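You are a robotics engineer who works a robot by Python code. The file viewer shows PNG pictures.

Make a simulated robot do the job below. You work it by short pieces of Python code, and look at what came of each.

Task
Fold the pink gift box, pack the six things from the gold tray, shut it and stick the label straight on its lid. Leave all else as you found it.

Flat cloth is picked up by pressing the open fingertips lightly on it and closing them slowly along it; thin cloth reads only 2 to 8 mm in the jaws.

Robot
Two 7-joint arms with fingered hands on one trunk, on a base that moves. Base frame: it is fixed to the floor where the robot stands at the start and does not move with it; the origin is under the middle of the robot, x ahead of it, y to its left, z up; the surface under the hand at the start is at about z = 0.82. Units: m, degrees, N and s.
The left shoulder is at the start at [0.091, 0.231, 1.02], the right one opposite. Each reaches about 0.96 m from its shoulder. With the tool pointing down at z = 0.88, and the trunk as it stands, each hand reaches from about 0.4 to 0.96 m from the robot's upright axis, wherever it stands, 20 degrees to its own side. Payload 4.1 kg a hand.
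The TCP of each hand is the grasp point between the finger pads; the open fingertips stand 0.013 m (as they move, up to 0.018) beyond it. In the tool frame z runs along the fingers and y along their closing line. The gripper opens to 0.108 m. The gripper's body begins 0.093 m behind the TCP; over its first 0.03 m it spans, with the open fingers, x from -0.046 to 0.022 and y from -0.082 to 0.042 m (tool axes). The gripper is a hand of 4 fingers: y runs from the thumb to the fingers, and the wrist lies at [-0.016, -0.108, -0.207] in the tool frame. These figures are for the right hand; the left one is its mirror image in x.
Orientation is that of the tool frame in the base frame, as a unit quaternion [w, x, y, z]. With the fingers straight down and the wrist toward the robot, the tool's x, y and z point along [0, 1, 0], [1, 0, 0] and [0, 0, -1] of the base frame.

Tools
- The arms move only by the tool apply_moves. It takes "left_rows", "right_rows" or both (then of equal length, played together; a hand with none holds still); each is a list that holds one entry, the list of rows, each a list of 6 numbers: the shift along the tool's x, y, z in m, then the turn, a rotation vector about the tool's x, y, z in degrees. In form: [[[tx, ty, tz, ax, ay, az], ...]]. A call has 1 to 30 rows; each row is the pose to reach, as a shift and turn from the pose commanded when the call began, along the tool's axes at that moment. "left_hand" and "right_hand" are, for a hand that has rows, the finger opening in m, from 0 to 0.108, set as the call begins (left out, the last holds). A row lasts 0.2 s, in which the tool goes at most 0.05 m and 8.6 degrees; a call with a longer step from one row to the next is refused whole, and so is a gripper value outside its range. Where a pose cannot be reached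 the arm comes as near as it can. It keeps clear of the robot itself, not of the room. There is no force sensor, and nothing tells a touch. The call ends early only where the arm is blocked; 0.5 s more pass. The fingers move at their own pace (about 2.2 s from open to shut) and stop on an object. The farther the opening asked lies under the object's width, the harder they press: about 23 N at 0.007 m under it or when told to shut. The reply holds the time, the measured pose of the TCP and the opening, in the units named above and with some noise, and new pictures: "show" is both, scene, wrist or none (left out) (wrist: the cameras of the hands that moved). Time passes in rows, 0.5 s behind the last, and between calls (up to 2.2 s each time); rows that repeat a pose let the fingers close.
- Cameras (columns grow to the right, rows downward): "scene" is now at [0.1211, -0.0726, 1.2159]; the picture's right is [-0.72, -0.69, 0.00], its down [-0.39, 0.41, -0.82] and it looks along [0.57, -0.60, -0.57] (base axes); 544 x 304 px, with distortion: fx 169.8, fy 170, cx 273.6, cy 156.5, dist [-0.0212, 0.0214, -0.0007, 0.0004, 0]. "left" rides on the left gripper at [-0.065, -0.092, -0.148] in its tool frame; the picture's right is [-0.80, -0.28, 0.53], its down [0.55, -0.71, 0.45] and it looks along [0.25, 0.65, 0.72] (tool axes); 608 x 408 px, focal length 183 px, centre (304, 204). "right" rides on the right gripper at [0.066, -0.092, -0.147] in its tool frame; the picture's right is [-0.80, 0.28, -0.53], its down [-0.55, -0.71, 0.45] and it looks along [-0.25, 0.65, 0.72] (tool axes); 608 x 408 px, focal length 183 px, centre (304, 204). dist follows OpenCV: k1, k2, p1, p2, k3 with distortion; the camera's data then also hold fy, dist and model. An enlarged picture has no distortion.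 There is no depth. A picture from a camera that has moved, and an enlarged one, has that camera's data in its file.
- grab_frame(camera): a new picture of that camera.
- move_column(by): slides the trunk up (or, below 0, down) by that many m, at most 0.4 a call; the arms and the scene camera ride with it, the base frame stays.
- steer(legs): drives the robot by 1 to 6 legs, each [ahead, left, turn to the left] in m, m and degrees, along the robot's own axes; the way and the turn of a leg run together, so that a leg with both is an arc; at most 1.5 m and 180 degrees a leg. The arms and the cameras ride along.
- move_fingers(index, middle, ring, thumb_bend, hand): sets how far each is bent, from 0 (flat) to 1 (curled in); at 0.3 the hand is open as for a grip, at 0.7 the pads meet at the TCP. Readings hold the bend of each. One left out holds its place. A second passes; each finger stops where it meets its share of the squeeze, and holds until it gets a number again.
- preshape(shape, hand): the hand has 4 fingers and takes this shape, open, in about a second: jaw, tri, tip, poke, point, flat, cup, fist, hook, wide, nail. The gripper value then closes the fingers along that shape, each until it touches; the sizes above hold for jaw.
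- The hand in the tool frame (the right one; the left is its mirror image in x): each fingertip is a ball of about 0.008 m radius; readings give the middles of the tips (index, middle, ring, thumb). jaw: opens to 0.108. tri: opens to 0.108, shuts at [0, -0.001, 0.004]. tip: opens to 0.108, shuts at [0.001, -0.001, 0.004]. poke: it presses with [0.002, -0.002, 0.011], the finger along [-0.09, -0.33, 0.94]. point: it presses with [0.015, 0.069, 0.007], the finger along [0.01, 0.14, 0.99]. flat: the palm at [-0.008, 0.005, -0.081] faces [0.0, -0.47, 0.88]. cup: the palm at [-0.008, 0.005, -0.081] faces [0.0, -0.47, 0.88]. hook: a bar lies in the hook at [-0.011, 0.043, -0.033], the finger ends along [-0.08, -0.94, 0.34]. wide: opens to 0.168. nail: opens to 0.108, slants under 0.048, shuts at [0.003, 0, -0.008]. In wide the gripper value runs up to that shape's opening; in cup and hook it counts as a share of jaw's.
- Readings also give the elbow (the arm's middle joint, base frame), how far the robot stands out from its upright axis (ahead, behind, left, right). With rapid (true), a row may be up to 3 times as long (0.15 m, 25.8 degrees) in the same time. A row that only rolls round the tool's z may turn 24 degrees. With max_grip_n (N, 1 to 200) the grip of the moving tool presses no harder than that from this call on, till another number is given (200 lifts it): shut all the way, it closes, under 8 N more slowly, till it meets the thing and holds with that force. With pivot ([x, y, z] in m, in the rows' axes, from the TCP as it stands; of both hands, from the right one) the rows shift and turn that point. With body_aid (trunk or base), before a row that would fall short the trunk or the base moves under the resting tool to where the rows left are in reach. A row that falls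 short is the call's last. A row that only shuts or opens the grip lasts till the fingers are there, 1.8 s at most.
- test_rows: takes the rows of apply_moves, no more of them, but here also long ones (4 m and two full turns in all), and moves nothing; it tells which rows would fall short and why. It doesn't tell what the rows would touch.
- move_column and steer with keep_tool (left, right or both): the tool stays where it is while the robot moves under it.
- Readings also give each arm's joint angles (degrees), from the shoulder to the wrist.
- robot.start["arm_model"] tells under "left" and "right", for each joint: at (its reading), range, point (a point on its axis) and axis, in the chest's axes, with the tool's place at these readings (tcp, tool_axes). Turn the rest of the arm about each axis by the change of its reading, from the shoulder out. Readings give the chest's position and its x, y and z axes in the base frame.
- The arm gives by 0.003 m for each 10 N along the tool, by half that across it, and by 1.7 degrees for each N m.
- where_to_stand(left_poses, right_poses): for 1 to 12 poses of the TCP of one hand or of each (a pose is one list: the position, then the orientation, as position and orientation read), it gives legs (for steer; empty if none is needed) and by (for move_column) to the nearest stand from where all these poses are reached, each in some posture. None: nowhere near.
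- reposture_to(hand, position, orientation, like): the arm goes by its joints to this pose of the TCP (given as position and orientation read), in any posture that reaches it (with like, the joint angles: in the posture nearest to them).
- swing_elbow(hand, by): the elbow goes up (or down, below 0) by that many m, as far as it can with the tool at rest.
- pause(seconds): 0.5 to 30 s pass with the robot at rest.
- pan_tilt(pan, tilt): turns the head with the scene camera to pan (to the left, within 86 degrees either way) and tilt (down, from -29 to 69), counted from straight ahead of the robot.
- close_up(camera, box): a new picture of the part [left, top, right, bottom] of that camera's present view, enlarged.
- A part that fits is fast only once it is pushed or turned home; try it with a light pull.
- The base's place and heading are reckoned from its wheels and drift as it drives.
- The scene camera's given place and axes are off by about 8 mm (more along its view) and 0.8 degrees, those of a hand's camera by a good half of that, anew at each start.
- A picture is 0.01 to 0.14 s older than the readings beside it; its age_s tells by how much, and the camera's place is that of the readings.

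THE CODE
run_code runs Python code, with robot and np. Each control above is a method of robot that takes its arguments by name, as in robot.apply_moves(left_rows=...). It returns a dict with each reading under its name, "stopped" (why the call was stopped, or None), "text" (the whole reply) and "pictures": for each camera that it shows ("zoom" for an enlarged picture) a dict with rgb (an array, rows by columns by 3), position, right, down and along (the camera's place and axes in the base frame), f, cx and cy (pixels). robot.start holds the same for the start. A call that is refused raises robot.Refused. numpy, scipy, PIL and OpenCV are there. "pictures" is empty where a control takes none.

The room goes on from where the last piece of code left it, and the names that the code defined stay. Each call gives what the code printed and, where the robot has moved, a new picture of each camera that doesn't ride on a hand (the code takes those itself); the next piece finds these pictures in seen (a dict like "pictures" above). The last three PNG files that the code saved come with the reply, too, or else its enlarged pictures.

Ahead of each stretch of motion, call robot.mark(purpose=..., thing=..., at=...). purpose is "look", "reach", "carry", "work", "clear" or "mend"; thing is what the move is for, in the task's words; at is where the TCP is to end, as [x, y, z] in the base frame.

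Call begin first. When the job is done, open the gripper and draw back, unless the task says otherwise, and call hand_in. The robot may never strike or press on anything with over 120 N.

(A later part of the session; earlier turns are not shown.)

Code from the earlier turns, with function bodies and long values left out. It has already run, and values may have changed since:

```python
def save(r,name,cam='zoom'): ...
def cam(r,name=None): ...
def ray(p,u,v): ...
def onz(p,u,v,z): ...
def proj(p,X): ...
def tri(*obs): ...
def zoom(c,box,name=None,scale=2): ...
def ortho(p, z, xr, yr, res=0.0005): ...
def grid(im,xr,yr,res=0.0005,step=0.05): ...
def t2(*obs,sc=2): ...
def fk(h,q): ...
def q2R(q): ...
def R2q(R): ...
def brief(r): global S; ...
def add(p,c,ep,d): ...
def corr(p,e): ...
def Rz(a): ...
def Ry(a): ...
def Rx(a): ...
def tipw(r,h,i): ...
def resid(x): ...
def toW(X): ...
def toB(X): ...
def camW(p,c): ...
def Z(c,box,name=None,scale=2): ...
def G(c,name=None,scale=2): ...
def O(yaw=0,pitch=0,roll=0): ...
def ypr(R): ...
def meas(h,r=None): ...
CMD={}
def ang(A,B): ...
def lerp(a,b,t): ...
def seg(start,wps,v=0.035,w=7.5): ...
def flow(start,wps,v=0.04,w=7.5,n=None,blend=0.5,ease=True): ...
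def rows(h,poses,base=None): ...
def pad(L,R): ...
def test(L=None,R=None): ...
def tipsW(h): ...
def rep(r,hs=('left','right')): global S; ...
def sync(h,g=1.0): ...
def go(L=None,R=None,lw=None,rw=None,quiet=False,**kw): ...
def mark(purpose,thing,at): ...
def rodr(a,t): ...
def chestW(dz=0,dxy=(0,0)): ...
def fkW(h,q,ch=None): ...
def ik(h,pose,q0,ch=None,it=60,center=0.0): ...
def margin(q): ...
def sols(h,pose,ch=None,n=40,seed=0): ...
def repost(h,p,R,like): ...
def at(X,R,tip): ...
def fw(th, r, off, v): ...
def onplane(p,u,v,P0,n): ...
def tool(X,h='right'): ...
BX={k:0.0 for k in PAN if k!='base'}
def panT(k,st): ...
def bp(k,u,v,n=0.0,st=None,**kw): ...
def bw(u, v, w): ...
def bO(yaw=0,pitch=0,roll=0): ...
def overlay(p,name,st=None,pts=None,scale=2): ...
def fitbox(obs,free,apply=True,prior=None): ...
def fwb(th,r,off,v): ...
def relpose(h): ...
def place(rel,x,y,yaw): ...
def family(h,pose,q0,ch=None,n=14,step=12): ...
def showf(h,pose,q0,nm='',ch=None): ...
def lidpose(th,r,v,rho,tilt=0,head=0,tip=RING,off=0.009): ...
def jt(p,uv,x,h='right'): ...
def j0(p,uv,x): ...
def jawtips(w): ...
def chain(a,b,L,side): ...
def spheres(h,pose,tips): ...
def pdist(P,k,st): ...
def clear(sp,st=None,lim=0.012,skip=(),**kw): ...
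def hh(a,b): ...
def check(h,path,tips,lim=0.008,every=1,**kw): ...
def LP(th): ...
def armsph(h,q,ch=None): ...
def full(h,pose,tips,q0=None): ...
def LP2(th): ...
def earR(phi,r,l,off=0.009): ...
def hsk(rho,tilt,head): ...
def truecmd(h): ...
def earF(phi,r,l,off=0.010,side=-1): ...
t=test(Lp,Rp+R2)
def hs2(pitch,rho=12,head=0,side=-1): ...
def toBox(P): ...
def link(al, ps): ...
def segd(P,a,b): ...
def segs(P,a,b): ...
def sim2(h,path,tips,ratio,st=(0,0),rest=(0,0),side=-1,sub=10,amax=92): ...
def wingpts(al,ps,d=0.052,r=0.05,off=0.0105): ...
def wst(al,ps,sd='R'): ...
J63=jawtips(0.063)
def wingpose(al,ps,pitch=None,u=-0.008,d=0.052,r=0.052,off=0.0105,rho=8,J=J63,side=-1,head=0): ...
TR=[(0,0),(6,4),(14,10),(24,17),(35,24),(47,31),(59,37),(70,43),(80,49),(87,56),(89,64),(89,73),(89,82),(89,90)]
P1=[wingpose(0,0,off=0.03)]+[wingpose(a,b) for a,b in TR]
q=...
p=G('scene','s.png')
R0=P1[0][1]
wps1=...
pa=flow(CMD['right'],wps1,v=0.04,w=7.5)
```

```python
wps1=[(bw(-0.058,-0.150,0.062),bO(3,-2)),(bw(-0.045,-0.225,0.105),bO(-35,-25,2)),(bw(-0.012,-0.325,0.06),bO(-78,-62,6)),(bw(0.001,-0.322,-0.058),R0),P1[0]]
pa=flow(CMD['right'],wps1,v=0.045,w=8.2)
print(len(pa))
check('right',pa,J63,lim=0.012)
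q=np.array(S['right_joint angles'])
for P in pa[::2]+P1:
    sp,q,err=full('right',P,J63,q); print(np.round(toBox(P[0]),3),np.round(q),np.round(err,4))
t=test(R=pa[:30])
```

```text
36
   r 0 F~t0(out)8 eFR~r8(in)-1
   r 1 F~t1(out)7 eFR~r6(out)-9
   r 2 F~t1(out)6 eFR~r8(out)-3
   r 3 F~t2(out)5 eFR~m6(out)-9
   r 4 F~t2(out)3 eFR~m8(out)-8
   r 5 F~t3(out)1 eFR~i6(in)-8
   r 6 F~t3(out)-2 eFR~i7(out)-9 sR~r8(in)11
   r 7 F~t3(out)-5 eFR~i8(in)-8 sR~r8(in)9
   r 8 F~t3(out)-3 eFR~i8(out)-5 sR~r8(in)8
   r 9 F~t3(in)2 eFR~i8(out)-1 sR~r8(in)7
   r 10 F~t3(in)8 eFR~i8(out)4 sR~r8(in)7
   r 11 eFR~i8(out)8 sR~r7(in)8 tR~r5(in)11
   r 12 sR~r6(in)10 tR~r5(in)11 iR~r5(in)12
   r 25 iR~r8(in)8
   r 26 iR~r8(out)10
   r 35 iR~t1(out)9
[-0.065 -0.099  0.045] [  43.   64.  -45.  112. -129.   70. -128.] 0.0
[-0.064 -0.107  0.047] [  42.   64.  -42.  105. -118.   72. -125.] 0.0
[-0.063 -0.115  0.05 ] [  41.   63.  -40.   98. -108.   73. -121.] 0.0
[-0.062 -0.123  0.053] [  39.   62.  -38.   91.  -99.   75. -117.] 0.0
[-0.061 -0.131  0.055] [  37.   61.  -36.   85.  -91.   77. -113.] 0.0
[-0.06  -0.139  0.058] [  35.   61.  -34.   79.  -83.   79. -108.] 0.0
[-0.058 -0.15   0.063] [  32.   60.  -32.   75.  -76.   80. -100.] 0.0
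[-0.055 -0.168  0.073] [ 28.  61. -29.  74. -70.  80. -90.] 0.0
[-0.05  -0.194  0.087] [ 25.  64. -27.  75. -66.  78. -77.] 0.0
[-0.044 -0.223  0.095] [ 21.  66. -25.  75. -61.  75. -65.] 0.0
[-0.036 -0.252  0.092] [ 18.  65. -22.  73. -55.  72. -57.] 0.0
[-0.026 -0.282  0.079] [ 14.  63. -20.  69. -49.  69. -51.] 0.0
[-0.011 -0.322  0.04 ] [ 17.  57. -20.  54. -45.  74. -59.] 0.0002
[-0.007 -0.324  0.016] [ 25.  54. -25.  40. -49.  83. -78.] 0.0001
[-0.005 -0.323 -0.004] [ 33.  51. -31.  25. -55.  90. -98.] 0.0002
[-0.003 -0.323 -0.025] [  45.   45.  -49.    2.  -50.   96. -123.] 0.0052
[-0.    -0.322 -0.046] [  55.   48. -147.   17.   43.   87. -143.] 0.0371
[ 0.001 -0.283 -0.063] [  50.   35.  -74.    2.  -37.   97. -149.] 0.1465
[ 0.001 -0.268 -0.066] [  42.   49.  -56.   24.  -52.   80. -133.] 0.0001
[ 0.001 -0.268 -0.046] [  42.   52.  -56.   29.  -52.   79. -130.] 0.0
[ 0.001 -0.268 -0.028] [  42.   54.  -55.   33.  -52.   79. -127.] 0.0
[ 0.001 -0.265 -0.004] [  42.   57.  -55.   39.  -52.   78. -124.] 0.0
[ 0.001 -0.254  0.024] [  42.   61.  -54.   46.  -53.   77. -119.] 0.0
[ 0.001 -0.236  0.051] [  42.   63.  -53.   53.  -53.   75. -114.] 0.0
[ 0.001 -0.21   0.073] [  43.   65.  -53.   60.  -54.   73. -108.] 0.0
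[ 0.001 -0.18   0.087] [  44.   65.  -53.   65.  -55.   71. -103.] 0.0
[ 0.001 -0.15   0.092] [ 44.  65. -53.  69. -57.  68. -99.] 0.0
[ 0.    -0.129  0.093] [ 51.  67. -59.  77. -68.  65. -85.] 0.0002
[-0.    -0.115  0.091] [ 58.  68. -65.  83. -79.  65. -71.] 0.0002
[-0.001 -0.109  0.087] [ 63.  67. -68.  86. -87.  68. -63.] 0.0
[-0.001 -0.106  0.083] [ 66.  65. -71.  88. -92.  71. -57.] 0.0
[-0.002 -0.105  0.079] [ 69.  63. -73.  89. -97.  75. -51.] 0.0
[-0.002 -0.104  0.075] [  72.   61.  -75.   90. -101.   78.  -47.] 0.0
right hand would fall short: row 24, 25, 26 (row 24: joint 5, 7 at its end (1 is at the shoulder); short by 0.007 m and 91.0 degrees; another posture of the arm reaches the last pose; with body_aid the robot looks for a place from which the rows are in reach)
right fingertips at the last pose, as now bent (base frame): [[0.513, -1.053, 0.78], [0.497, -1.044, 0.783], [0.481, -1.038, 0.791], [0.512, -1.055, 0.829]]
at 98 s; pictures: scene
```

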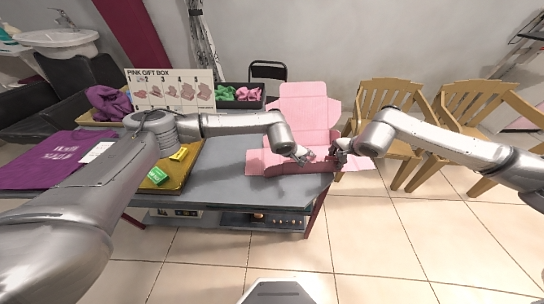

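```python
for i,P in enumerate(pa): print(i,np.round(toBox(P[0]),3),ypr(P[1]))
print([ypr(w_[1]) for w_ in wps1])
print(robot.start['arm_model']['right'])
```

```text
0 [-0.065 -0.099  0.045] [ 75.8  10.  -73.2]
1 [-0.064 -0.103  0.046] [ 64.4  16.6 -67.5]
2 [-0.064 -0.107  0.047] [ 56.6  19.5 -61.5]
3 [-0.063 -0.111  0.049] [ 50.5  20.4 -55.4]
4 [-0.063 -0.115  0.05 ] [ 45.4  20.3 -49.3]
5 [-0.062 -0.119  0.051] [ 40.9  19.4 -43.2]
6 [-0.062 -0.123  0.053] [ 36.6  18.  -37.1]
7 [-0.061 -0.127  0.054] [ 32.4  16.1 -31.2]
8 [-0.061 -0.131  0.055] [ 28.2  13.9 -25.4]
9 [-0.06  -0.135  0.057] [ 24.   11.4 -19.7]
10 [-0.06  -0.139  0.058] [ 19.6   8.4 -14.2]
11 [-0.059 -0.143  0.06 ] [14.9  5.2 -9.2]
12 [-0.058 -0.15   0.063] [ 9.6  1.5 -4.8]
13 [-0.056 -0.158  0.067] [ 3.7 -2.5 -1.4]
14 [-0.055 -0.168  0.073] [-2.6 -6.7  1.1]
15 [-0.053 -0.18   0.079] [ -9.4 -11.    2.6]
16 [-0.05  -0.194  0.087] [-16.4 -15.4   3.1]
17 [-0.047 -0.208  0.092] [-23.3 -19.9   3.7]
18 [-0.044 -0.223  0.095] [-30.2 -24.6   4.3]
19 [-0.04  -0.238  0.095] [-36.9 -29.5   5.2]
20 [-0.036 -0.252  0.092] [-43.5 -34.7   6.1]
21 [-0.031 -0.267  0.086] [-50.  -40.2   7.1]
22 [-0.026 -0.282  0.079] [-56.5 -45.8   7.8]
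23 [-0.019 -0.302  0.066] [-62.9 -51.5   8.4]
24 [-0.011 -0.322  0.04 ] [-60.9 -50.2  11.2]
25 [-0.008 -0.324  0.027] [-54.1 -44.6  13. ]
26 [-0.007 -0.324  0.016] [-47.1 -38.7  13.8]
27 [-0.006 -0.324  0.006] [-40.1 -32.8  13.9]
28 [-0.005 -0.323 -0.004] [-33.1 -26.9  13.3]
29 [-0.004 -0.323 -0.015] [-26.2 -21.1  12. ]
30 [-0.003 -0.323 -0.025] [-19.5 -15.6  10.1]
31 [-0.002 -0.323 -0.035] [-13.1 -10.3   7.5]
32 [-0.    -0.322 -0.046] [-7.  -5.4  4.4]
33 [ 0.001 -0.317 -0.057] [-1.2 -0.9  0.8]
34 [ 0.001 -0.283 -0.063] [-0. -0.  0.]
35 [ 0.001 -0.268 -0.066] [-0. -0.  0.]
[array([ 5.8, -2. , -0. ]), array([-32.2, -25. ,   2. ]), array([-75.2, -62. ,   6. ]), array([-0., -0.,  0.]), array([-0., -0.,  0.])]
{'at': [21.22, 146.98, -46.72, 113.37, -20.59, 30.18, 148.71], 'range': [[-66.0, 170.0], [-23.0, 147.0], [-147.0, 147.0], [2.0, 144.0], [-164.0, 164.0], [-115.0, 115.0], [-172.0, 172.0]], 'point': [[0.0667, -0.1638, 0.0008], [0.0746, -0.2369, 0.0024], [0.0477, -0.3008, 0.094], [0.0114, -0.4665, 0.3039], [0.1067, -0.5169, 0.2805], [0.328, -0.52, 0.2053], [0.3613, -0.5201, 0.1615]], 'axis': [[-0.001, -0.9548, 0.2973], [-0.9311, -0.1076, -0.3486], [-0.2343, -0.5562, 0.7974], [0.486, 0.6433, 0.5915], [0.8658, -0.2623, -0.426], [0.4131, 0.8552, 0.3129], [0.6065, -0.002, -0.7951]], 'slides': [False, False, False, False, False, False, False], 'tcp': [0.4374, -0.5043, -0.0011], 'tool_axes': [[0.0003, 1.0, -0.0024], [1.0, -0.0002, 0.0059], [0.0059, -0.0024, -1.0]]}
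at 98 s; pictures: none, as the robot has not moved
```

```python
R0=np.array([[0.,1,0],[1,0,0],[0,0,-1]])
print(np.abs(O(-45,-10)-CMD['left'][1]).max(), ypr(CMD['right'][1]))
import types
def usedglobals():
    u=set()
    def walk(c):
        u.update(c.co_names)
        for k in c.co_consts:
            if isinstance(k,types.CodeType): walk(k)
    for n,f in list(globals().items()):
        if isinstance(f,types.FunctionType) and f.__globals__ is globals(): walk(f.__code__)
    return sorted(n for n in u if n in globals() and not isinstance(globals()[n],(types.FunctionType,types.ModuleType)))
print(usedglobals())
RW=P1[0][1]
wps1=[(bw(-0.058,-0.150,0.062),bO(3,-2)),(bw(-0.045,-0.225,0.105),bO(-35,-25,2)),(bw(-0.012,-0.320,0.06),bO(-78,-62,6)),(bw(0.001,-0.318,-0.058),RW),P1[0]]
pa=flow(CMD['right'],wps1,v=0.045,w=8.2)
print(len(pa))
check('right',pa,J63,lim=0.012)
q=np.array(S['right_joint angles'])
for P in pa:
    sp,q,err=full('right',P,J63,q); print(np.round(toBox(P[0]),3),ypr(P[1]),np.round(q),np.round(err,4))
t=test(R=pa[:30])
```

```text
0.0 [ 6.8 -2.   0. ]
['AM', 'AX', 'BX', 'CAMS', 'CE', 'CMD', 'FK_', 'K', 'K2', 'LOG', 'OBS', 'P0', 'PAN', 'PT', 'R0', 'R00', 'RG', 'RG2', 'RNG', 'Rot', 'S', 'TIPS', 'TOFF', 'WO', 'WR', 'g', 'r_', 'robot', 'x']
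18
   r 0 F~t3(out)8 eFR~r7(out)-1
   r 1 eFR~i8(out)3
   r 17 iR~t1(out)9
[-0.062 -0.119  0.052] [ 6.4 -2.   0. ] [  42.   67.  -45.  113. -129.   67. -131.] 0.0
[-0.057 -0.156  0.066] [ 2.4 -4.   0.8] [  42.   70.  -43.  110. -124.   67. -133.] 0.0
[-0.054 -0.171  0.074] [-4.5 -8.1  2.1] [  44.   70.  -43.  107. -120.   71. -130.] 0.0
[-0.052 -0.184  0.082] [-11.4 -12.3   2.8] [  45.   70.  -42.  103. -117.   75. -128.] 0.0
[-0.05  -0.198  0.089] [-18.4 -16.6   3.3] [  46.   70.  -42.   99. -114.   79. -125.] 0.0
[-0.047 -0.212  0.093] [-25.2 -21.2   3.8] [  47.   69.  -41.   94. -110.   82. -123.] 0.0
[-0.043 -0.226  0.095] [-32.  -25.9   4.6] [  47.   69.  -41.   88. -107.   84. -122.] 0.0
[-0.039 -0.241  0.094] [-38.6 -30.9   5.4] [  47.   68.  -40.   83. -103.   86. -121.] 0.0
[-0.035 -0.255  0.09 ] [-45.2 -36.1   6.4] [  46.   68.  -39.   76.  -99.   87. -121.] 0.0
[-0.03  -0.269  0.084] [-51.6 -41.6   7.3] [  45.   67.  -38.   70.  -96.   87. -121.] 0.0
[-0.025 -0.283  0.078] [-58.1 -47.2   7.8] [  45.   65.  -37.   63.  -92.   88. -122.] 0.0
[-0.02  -0.297  0.071] [-64.6 -52.8   7.6] [  44.   64.  -36.   56.  -89.   89. -122.] 0.0
[-0.015 -0.31   0.061] [-71.  -58.5   7.1] [  44.   62.  -35.   48.  -86.   90. -123.] 0.0
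[-0.01  -0.317  0.035] [-76.9 -64.7   7. ] [  43.   58.  -34.   38.  -83.   90. -125.] 0.0001
[-0.005 -0.319 -0.007] [-81.9 -71.    7.5] [  43.   52.  -33.   25.  -80.   90. -132.] 0.0
[ 0.    -0.314 -0.05 ] [-86.3 -76.8   8. ] [  50.   42.  -46.    2.  -66.   91. -147.] 0.0415
[ 0.001 -0.283 -0.063] [-87.2 -78.    8. ] [  43.   46.  -43.   15.  -64.   85. -136.] 0.0
[ 0.001 -0.268 -0.066] [-87.2 -78.    8. ] [  41.   47.  -43.   22.  -65.   82. -132.] 0.0
every row is in reach
right fingertips at the last pose, as now bent (base frame): [[0.53, -1.003, 0.731], [0.512, -1.001, 0.728], [0.493, -1.001, 0.73], [0.515, -0.992, 0.776]]
at 98 s; pictures: scene
```

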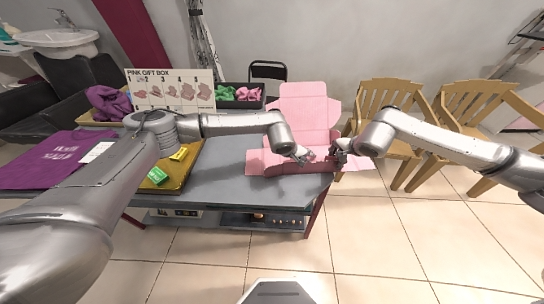

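```python
mark('work','front right ear of the pink gift box (crease held)',CMD['right'][0])
S=robot.pause(seconds=4)
wps1=[(bw(-0.060,-0.122,0.048),bO(4,-2)),(bw(-0.057,-0.155,0.064),bO(2,-3)),(bw(-0.045,-0.225,0.105),bO(-35,-25,2)),(bw(-0.012,-0.316,0.06),bO(-78,-60,6)),(bw(0.001,-0.314,-0.052),bO(-90,-74,8)),P1[0]]
pa=flow(CMD['right'],wps1,v=0.035,w=7.5)
print(len(pa)); check('right',pa,J63,lim=0.012)
t=test(R=pa)
if 'short' not in t['text']:
    mark('reach','right side wall of the pink gift box',P1[0][0])
    go(R=pa,rw=0.063)
    pz=Z('scene',[245,80,415,210],'z.png'); pr=G('right','r.png'); pl=G('left','l.png')
```

```text
20
   r 0 F~t3(out)7 eFR~r7(out)-6
   r 1 eFR~i8(out)-9
   r 18 iR~t2(out)10
   r 19 iR~t1(out)9
every row is in reach
right fingertips at the last pose, as now bent (base frame): [[0.53, -1.003, 0.731], [0.512, -1.001, 0.728], [0.493, -1.001, 0.731], [0.514, -0.992, 0.777]]
t 106.6 stopped None chest z 1.1894
  l [-0.0384 -0.0967  0.0005] [-45.  -7.  -0.] err mm [ 3.5 -2.1  6.2] deg 3.0 w 0.0 flat [0.0, 0.0, 0.0, 0.3]
     tips [[-0.014, 0.1039, -0.0254], [0.0115, 0.114, -0.021], [0.0353, 0.1054, -0.0258], [-0.0146, 0.0535, -0.03]] q [74.0, 27.9, -78.9, 87.3, -118.9, 54.7, -144.5] elb [-0.15  0.29  0.3 ]
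  r [ 0.0391 -0.4167 -0.0658] [-87.  -78.    7.9] err mm [ 1.9  0.6 -0.2] deg 0.2 w 0.0636 jaw [0.47, 0.47, 0.46, 0.46]
     tips [[0.0089, 0.0385, 0.0033], [-0.0098, 0.0389, 0.0042], [-0.0281, 0.0404, 0.001], [-0.0043, -0.0401, 0.0031]] q [38.3, 46.3, -31.3, 25.2, -75.0, 84.0, -130.1] elb [-0.29 -0.49  0.19]
at 107 s; pictures: scene, z.png, r.png, l.png
```

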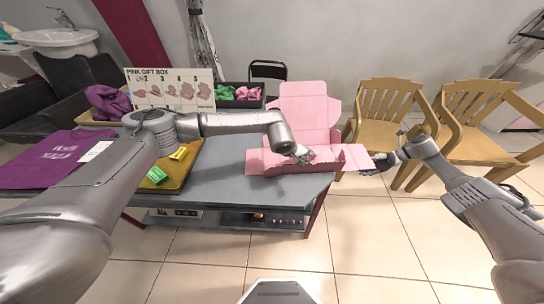

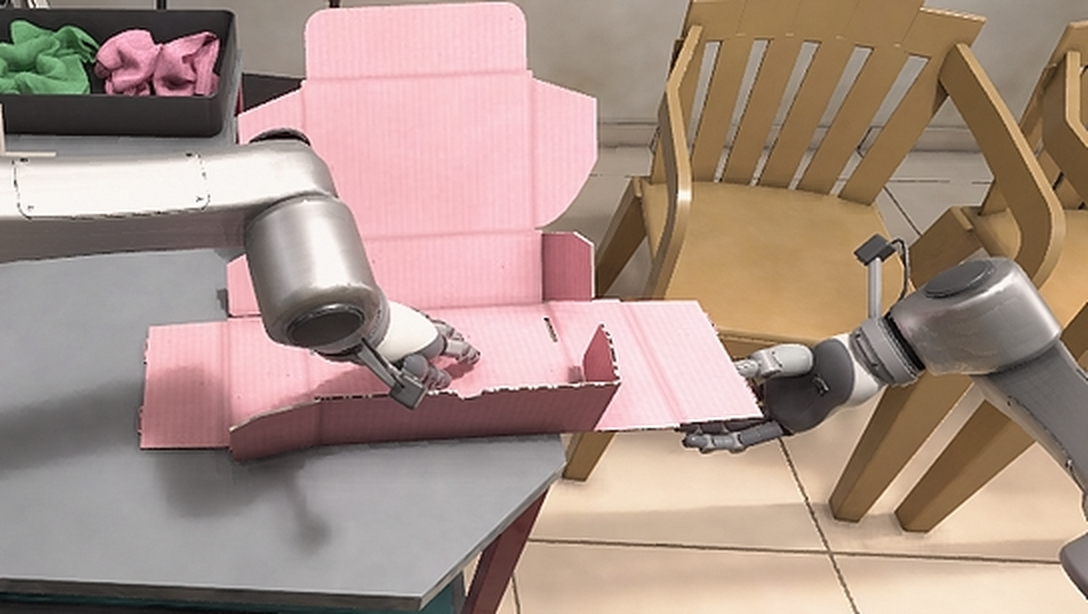

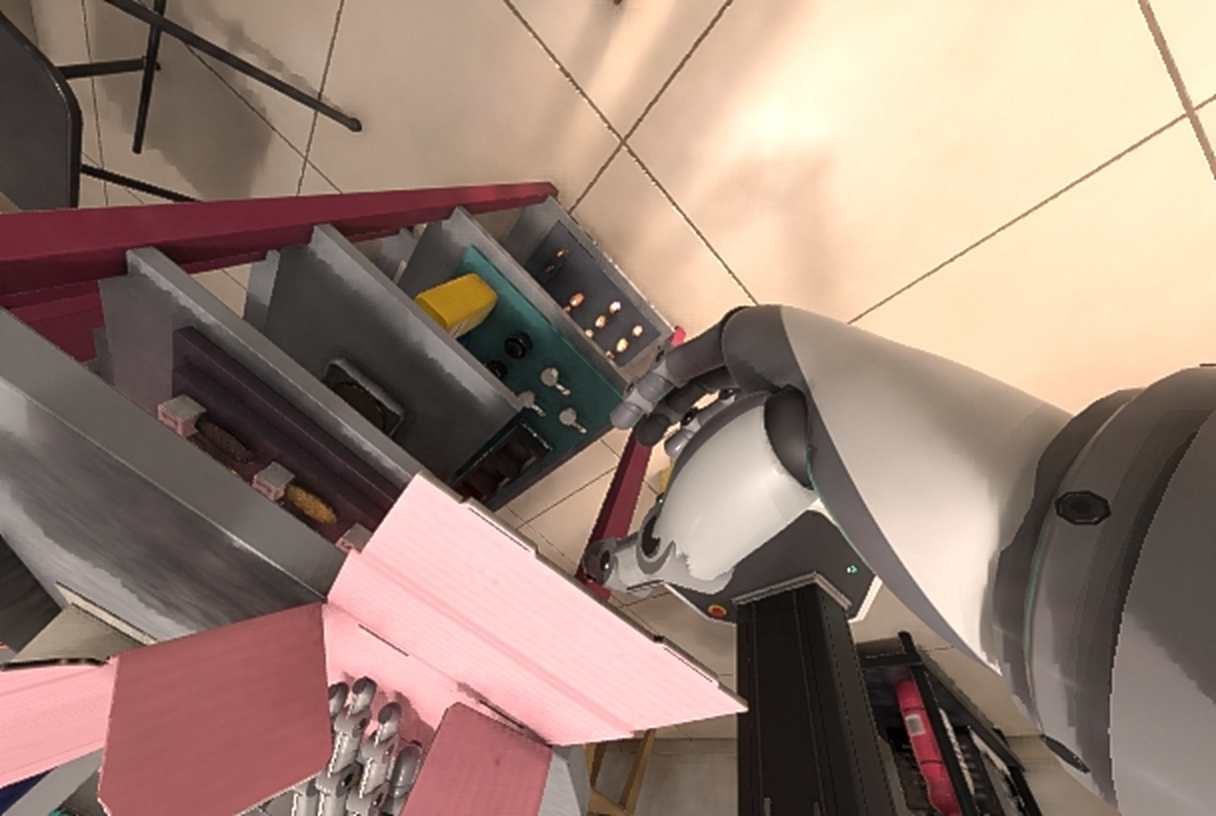

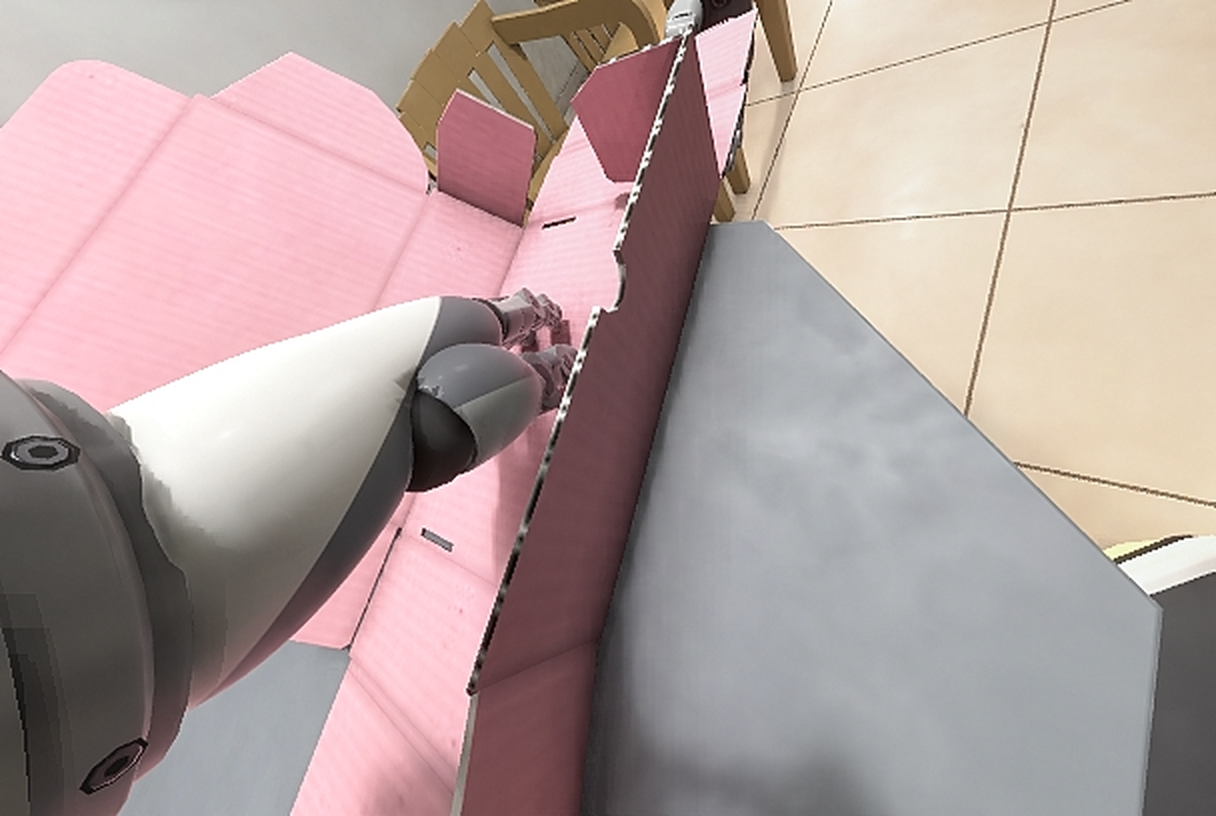

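```python
obs=[(pl,'eFR',-0.147,-0.171,598,67),(pl,'eFR',-0.135,-0.196,572,101),(pl,'eFR',-0.085,-0.196,606,178),(pl,'F',-0.1525,0.121,472,692),(pl,'F',-0.1525,-0.121,686,35),
     (pr,'iR',0.0736,-0.2755,417,475),(pr,'iR',-0.0736,-0.2755,746,710),(pr,'base',0.0795,-0.124,325,603),(pr,'sR',-0.0805,-0.124,555,745),(pz,'iR',0.0736,-0.2755,697,301),(pz,'iR',-0.0736,-0.2755,762,420)]
r_fit=fitbox(obs,['F','eFR','sR','x','y','yaw'],apply=True)
print({k:round(float(v),4) for k,v in BX.items()})
overlay(pr,'r.png'); overlay(pl,'l.png'); overlay(pz,'z.png')
print([toBox(x_) for x_ in tipsW('right')])
```

```text
{'F': np.float64(83.7), 'eFR': np.float64(81.6), 'sR': np.float64(-0.8), 'x': np.float64(0.0261), 'y': np.float64(-0.1528), 'yaw': np.float64(2.3)} res mm [2.2 1.5 3.8 1.  3.8 3.9 1.2 3.9 2.4 3.  1. ]
{'F': 83.6644, 'B': 47.2971, 'lid': -1.142, 'tuck': 0.0, 'dL': 0.0, 'eFL': -11.0293, 'eBL': 0.0, 'sL': 0.0, 'tL': 0.0, 'iL': 0.0, 'dR': 0.0, 'eFR': 81.5946, 'eBR': 74.4165, 'sR': -0.8184, 'tR': 0.0, 'iR': 0.0, 'x': 0.0261, 'y': -0.1528, 'yaw': 2.3395, 'z': 0.002, 'rx': 0.0, 'ry': 0.0}
[array([ 0.0163, -0.2687, -0.1026]), array([-0.0021, -0.2681, -0.1057]), array([-0.0201, -0.2718, -0.109 ]), array([-0.0074, -0.2529, -0.0282])]
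at 107 s; pictures: r.png, l.png, z.png
```

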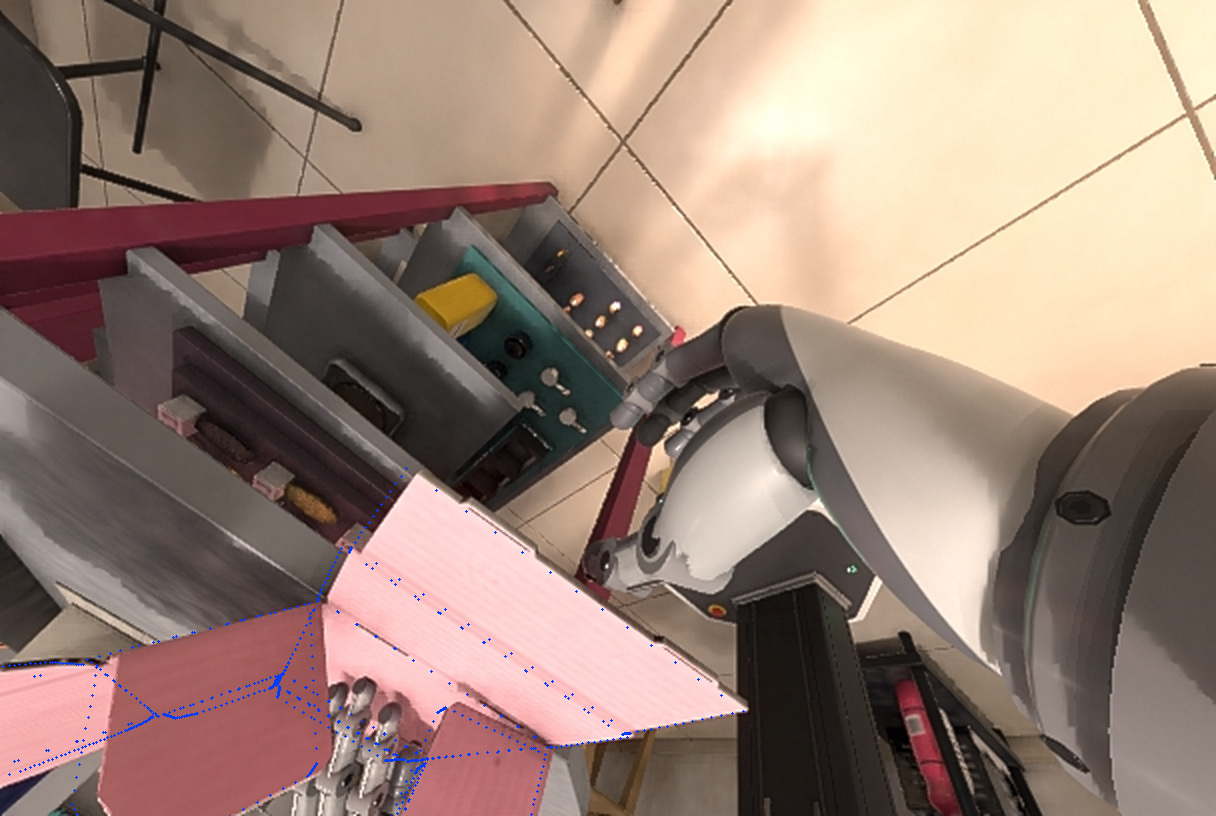

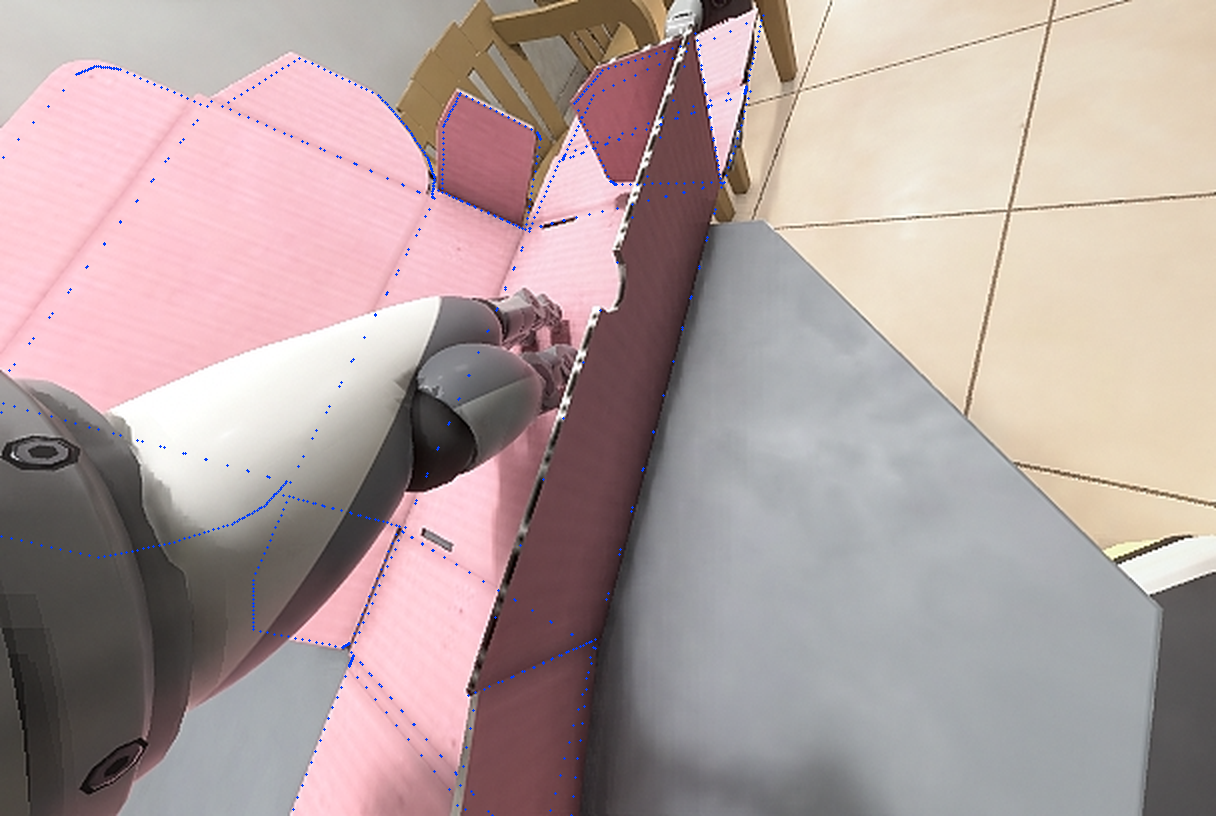

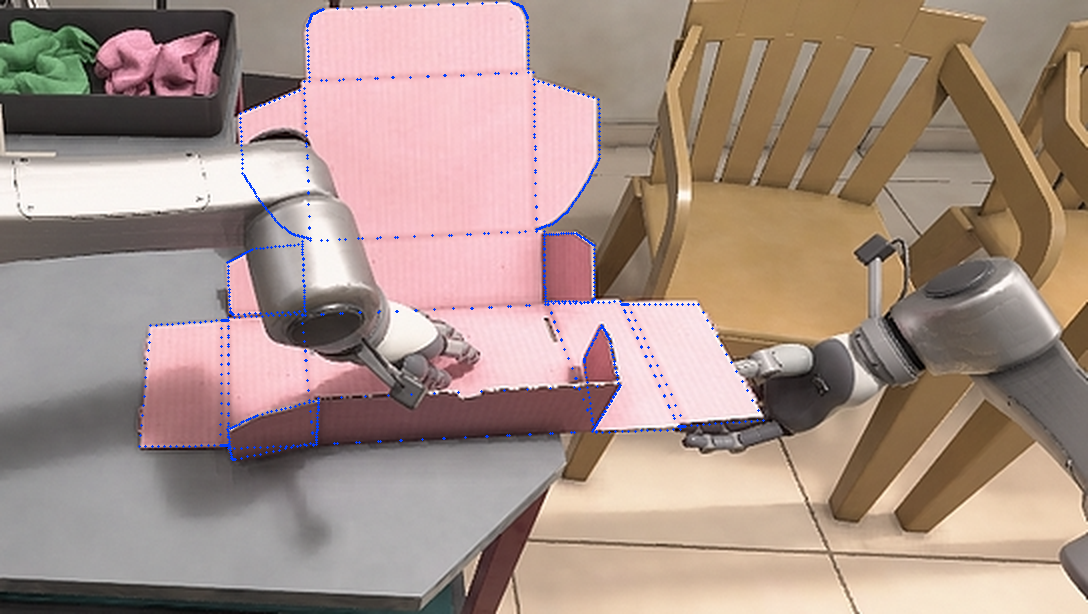

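```python
BX.update(x=0.0253,y=-0.1520,yaw=2.4)
def mkP(TRk,pits=None,**kw):
    return [wingpose(a_,p_,pitch=(None if pits is None else pits[i]),**kw) for i,(a_,p_) in enumerate(TRk)]
for J_,nm in ((J63,'63'),(jawtips(0.068),'68')):
    Pk=mkP(TR,J=J_)
    for ratio in (0.5,1.0):
        print(nm,ratio,sim2('right',Pk,J_,ratio))
    print([np.round(toBox(P_[0]+P_[1]@J_[1])[1:],4).tolist() for P_ in Pk[7:]])
```

```text
(3,1 t1 i1.00) (9,2 t2 i0.91) (17,4 t2 i0.93) (28,7 t3 i0.72) (41,8 t3 i0.72) (55,12 t3 i0.70) (68,14 t3 i0.68) (81,16 t3 i0.66) (92,21 t3 i0.64) (92,45 t3 i0.67) (92,58 t3 i0.68) (92,67 t3 i0.68) (92,77 t3 i0.67) (92,85 t3 i0.67)
63 0.5 (np.float64(92.0), np.float64(85.25))
(3,2 t1 i1.00) (8,4 t2 i0.91) (16,8 t2 i0.93) (26,10 t3 i0.72) (38,17 t3 i0.72) (50,23 t3 i0.71) (63,27 t3 i0.70) (74,33 t3 i0.69) (84,38 t3 i0.68) (92,45 t3 i0.67) (92,58 t3 i0.69) (92,67 t3 i0.68) (92,77 t3 i0.68) (92,86 t3 i0.68)
63 1.0 (np.float64(91.5), np.float64(85.75))
[[-0.1537, 0.0524], [-0.1403, 0.0549], [-0.1336, 0.0556], [-0.132, 0.0548], [-0.1329, 0.0534], [-0.1343, 0.052], [-0.1361, 0.0508]]
(2,1 t1 i1.00) (9,2 t2 i0.92) (18,3 t2 i0.93) (28,6 t3 i0.72) (41,8 t3 i0.72) (55,12 t3 i0.70) (68,14 t3 i0.68) (81,16 t3 i0.66) (92,21 t3 i0.64) (92,45 t3 i0.67) (92,58 t3 i0.68) (92,67 t3 i0.68) (92,77 t3 i0.67) (92,85 t3 i0.67)
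68 0.5 (np.float64(92.0), np.float64(85.25))
(2,1 t1 i1.00) (8,4 t2 i0.91) (15,8 t2 i0.93) (26,10 t3 i0.72) (38,17 t3 i0.72) (50,23 t3 i0.71) (63,27 t3 i0.70) (74,33 t3 i0.69) (84,38 t3 i0.68) (92,45 t3 i0.67) (92,58 t3 i0.69) (92,67 t3 i0.68) (92,77 t3 i0.68) (92,86 t3 i0.68)
68 1.0 (np.float64(91.5), np.float64(85.75))
[[-0.1548, 0.0476], [-0.1423, 0.0504], [-0.1364, 0.0516], [-0.1354, 0.0512], [-0.1366, 0.0501], [-0.1384, 0.0491], [-0.1404, 0.0484]]
at 107 s; pictures: none, as the robot has not moved
```

```python
J67=jawtips(0.067)
PW=mkP(TR,J=J67)
k1=TR.index((70,43))
pa=flow(CMD['right'],PW[:k1+1],v=0.016,w=6)
print(len(pa))
t=test(R=pa)
if 'short' not in t['text']:
    mark('work','right side wall of the pink gift box',PW[k1][0])
    go(R=pa,rw=0.067)
    pz=Z('scene',[235,70,385,190],'z.png'); pr=G('right','r.png'); pl=G('left','l.png')
```

```text
16
every row is in reach
right fingertips at the last pose, as now bent (base frame): [[0.547, -0.892, 0.873], [0.528, -0.89, 0.87], [0.51, -0.891, 0.867], [0.525, -0.874, 0.948]]
t 110.3 stopped None chest z 1.1918
  l [-0.0389 -0.0964  0.0002] [-45.  -7.  -0.] err mm [ 3.1 -1.8  5.9] deg 3.0 w 0.0 flat [0.0, 0.0, 0.0, 0.3]
     tips [[-0.014, 0.1039, -0.0254], [0.0114, 0.1149, -0.021], [0.0353, 0.1054, -0.0258], [-0.0146, 0.0535, -0.03]] q [73.7, 27.8, -79.0, 87.1, -119.1, 54.5, -144.5] elb [-0.15  0.29  0.3 ]
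  r [ 0.0349 -0.3009  0.0896] [-87.5 -77.9   7.8] err mm [ 1.9  0.8 -0.9] deg 0.2 w 0.0672 jaw [0.46, 0.45, 0.45, 0.44]
     tips [[0.0093, 0.0408, 0.003], [-0.0103, 0.0414, 0.0045], [-0.0278, 0.0418, 0.0005], [-0.0041, -0.0416, 0.0026]] q [34.5, 55.2, -26.6, 68.2, -76.9, 81.1, -93.0] elb [-0.32 -0.54  0.21]
at 110 s; pictures: scene, z.png, r.png, l.png
```

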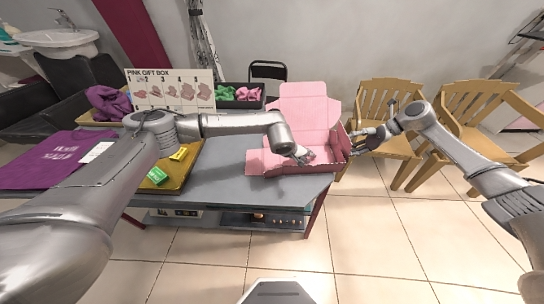

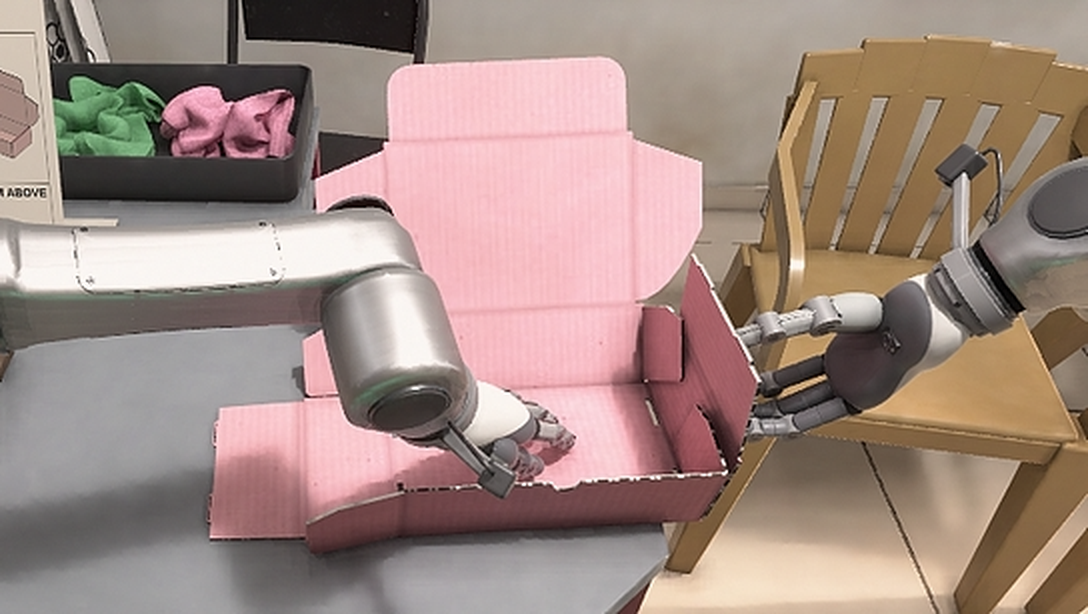

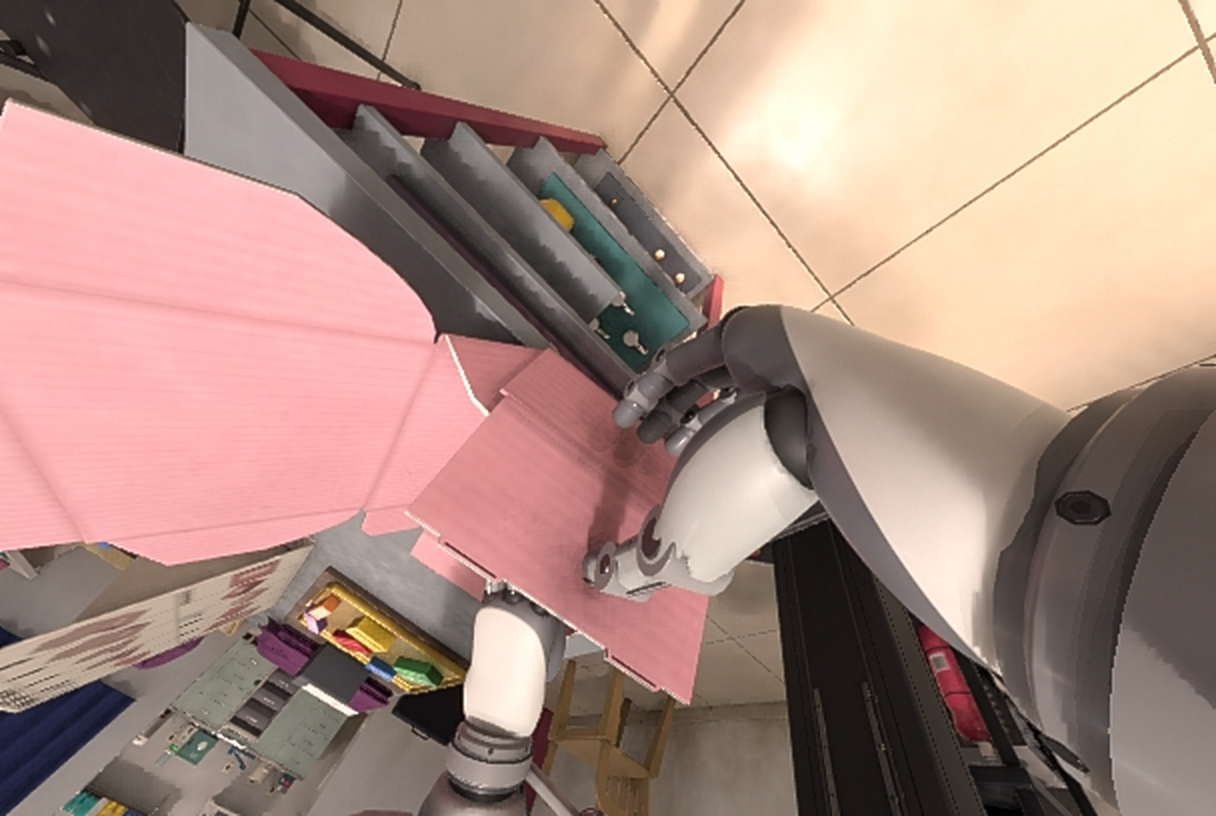

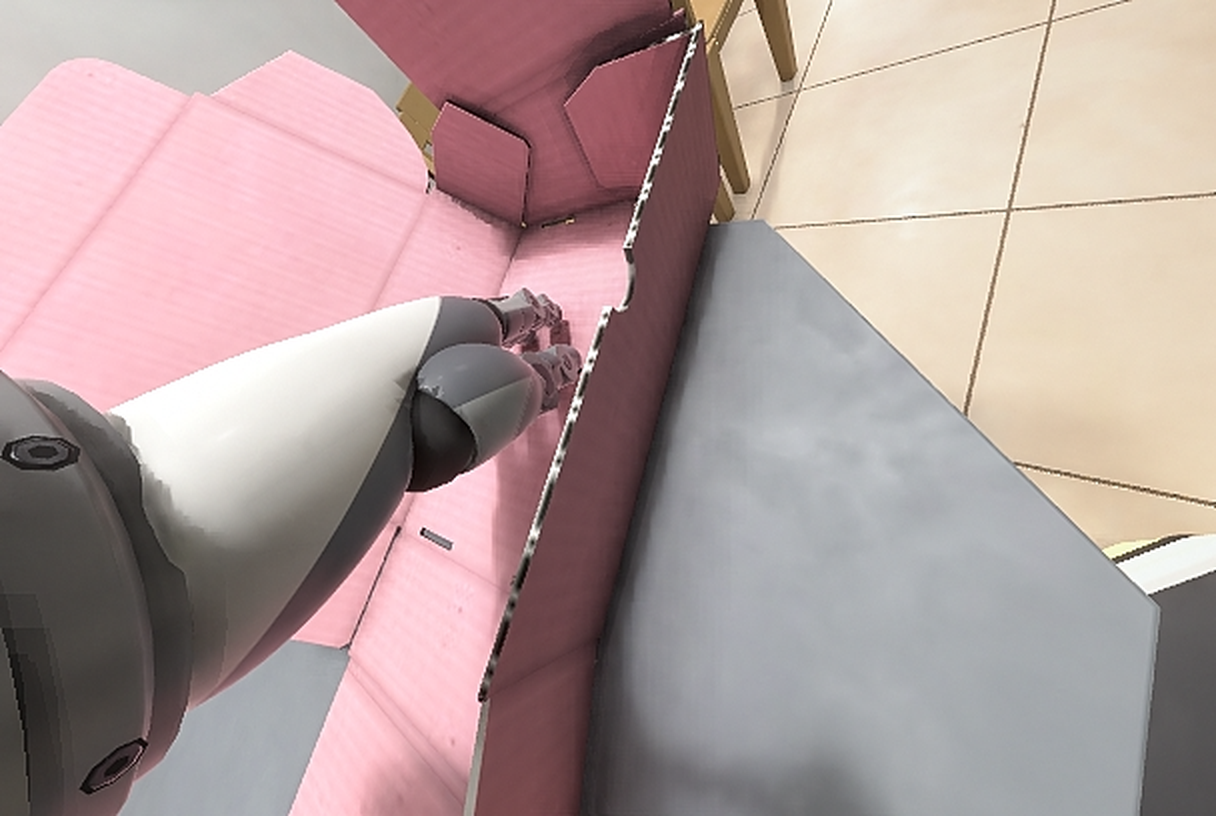

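```python
BX.update(sR=72,tR=15,iR=15)
obs=[(pl,'eFR',-0.147,-0.171,594,65),(pl,'eFR',-0.135,-0.196,565,105),(pl,'eFR',-0.085,-0.196,600,185),(pl,'F',-0.1525,0.121,483,700),(pl,'F',-0.1525,-0.121,700,27),
     (pl,'eBR',0.135,-0.196,447,101),(pl,'eBR',0.085,-0.196,527,143),(pl,'base',0.0795,-0.124,524,227),
     (pr,'iR',0.0736,-0.2755,405,514),(pr,'iR',-0.0736,-0.2755,689,705),(pr,'sR',0.0805,-0.198,500,390),(pr,'sR',0.0805,-0.124,552,349),(pz,'iR',0.0736,-0.2755,695,255),(pz,'iR',-0.0736,-0.2755,757,372),(pz,'iR',-0.0736,0.2755,210,539) if False else (pz,'iL',-0.0736,0.2755,210,539)]
r_fit=fitbox(obs,['F','eFR','eBR','sR','iR','x','y','yaw'],apply=True)
print({k:round(float(v),4) for k,v in BX.items()})
overlay(pr,'r.png'); overlay(pl,'l.png'); overlay(pz,'z.png')
print([toBox(x_) for x_ in tipsW('right')])
```

```text
{'F': np.float64(80.8), 'eFR': np.float64(89.0), 'eBR': np.float64(85.4), 'sR': np.float64(83.7), 'iR': np.float64(-3.3), 'x': np.float64(0.0255), 'y': np.float64(-0.1532), 'yaw': np.float64(2.7)} res mm [3.7 1.7 2.4 0.  1.7 2.1 2.  4.6 4.7 2.4 3.4 6.  1.2 7.4 0.7]
{'F': 80.7871, 'B': 47.2971, 'lid': -1.142, 'tuck': 0.0, 'dL': 0.0, 'eFL': -11.0293, 'eBL': 0.0, 'sL': 0.0, 'tL': 0.0, 'iL': 0.0, 'dR': 0.0, 'eFR': 88.9759, 'eBR': 85.4191, 'sR': 83.6678, 'tR': 15.0, 'iR': -3.3204, 'x': 0.0255, 'y': -0.1532, 'yaw': 2.7483, 'z': 0.002, 'rx': 0.0, 'ry': 0.0}
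[array([ 0.017 , -0.1537,  0.0507]), array([-0.0023, -0.1523,  0.0472]), array([-0.0197, -0.1562,  0.0452]), array([-0.0072, -0.1367,  0.1288])]
at 110 s; pictures: r.png, l.png, z.png
```

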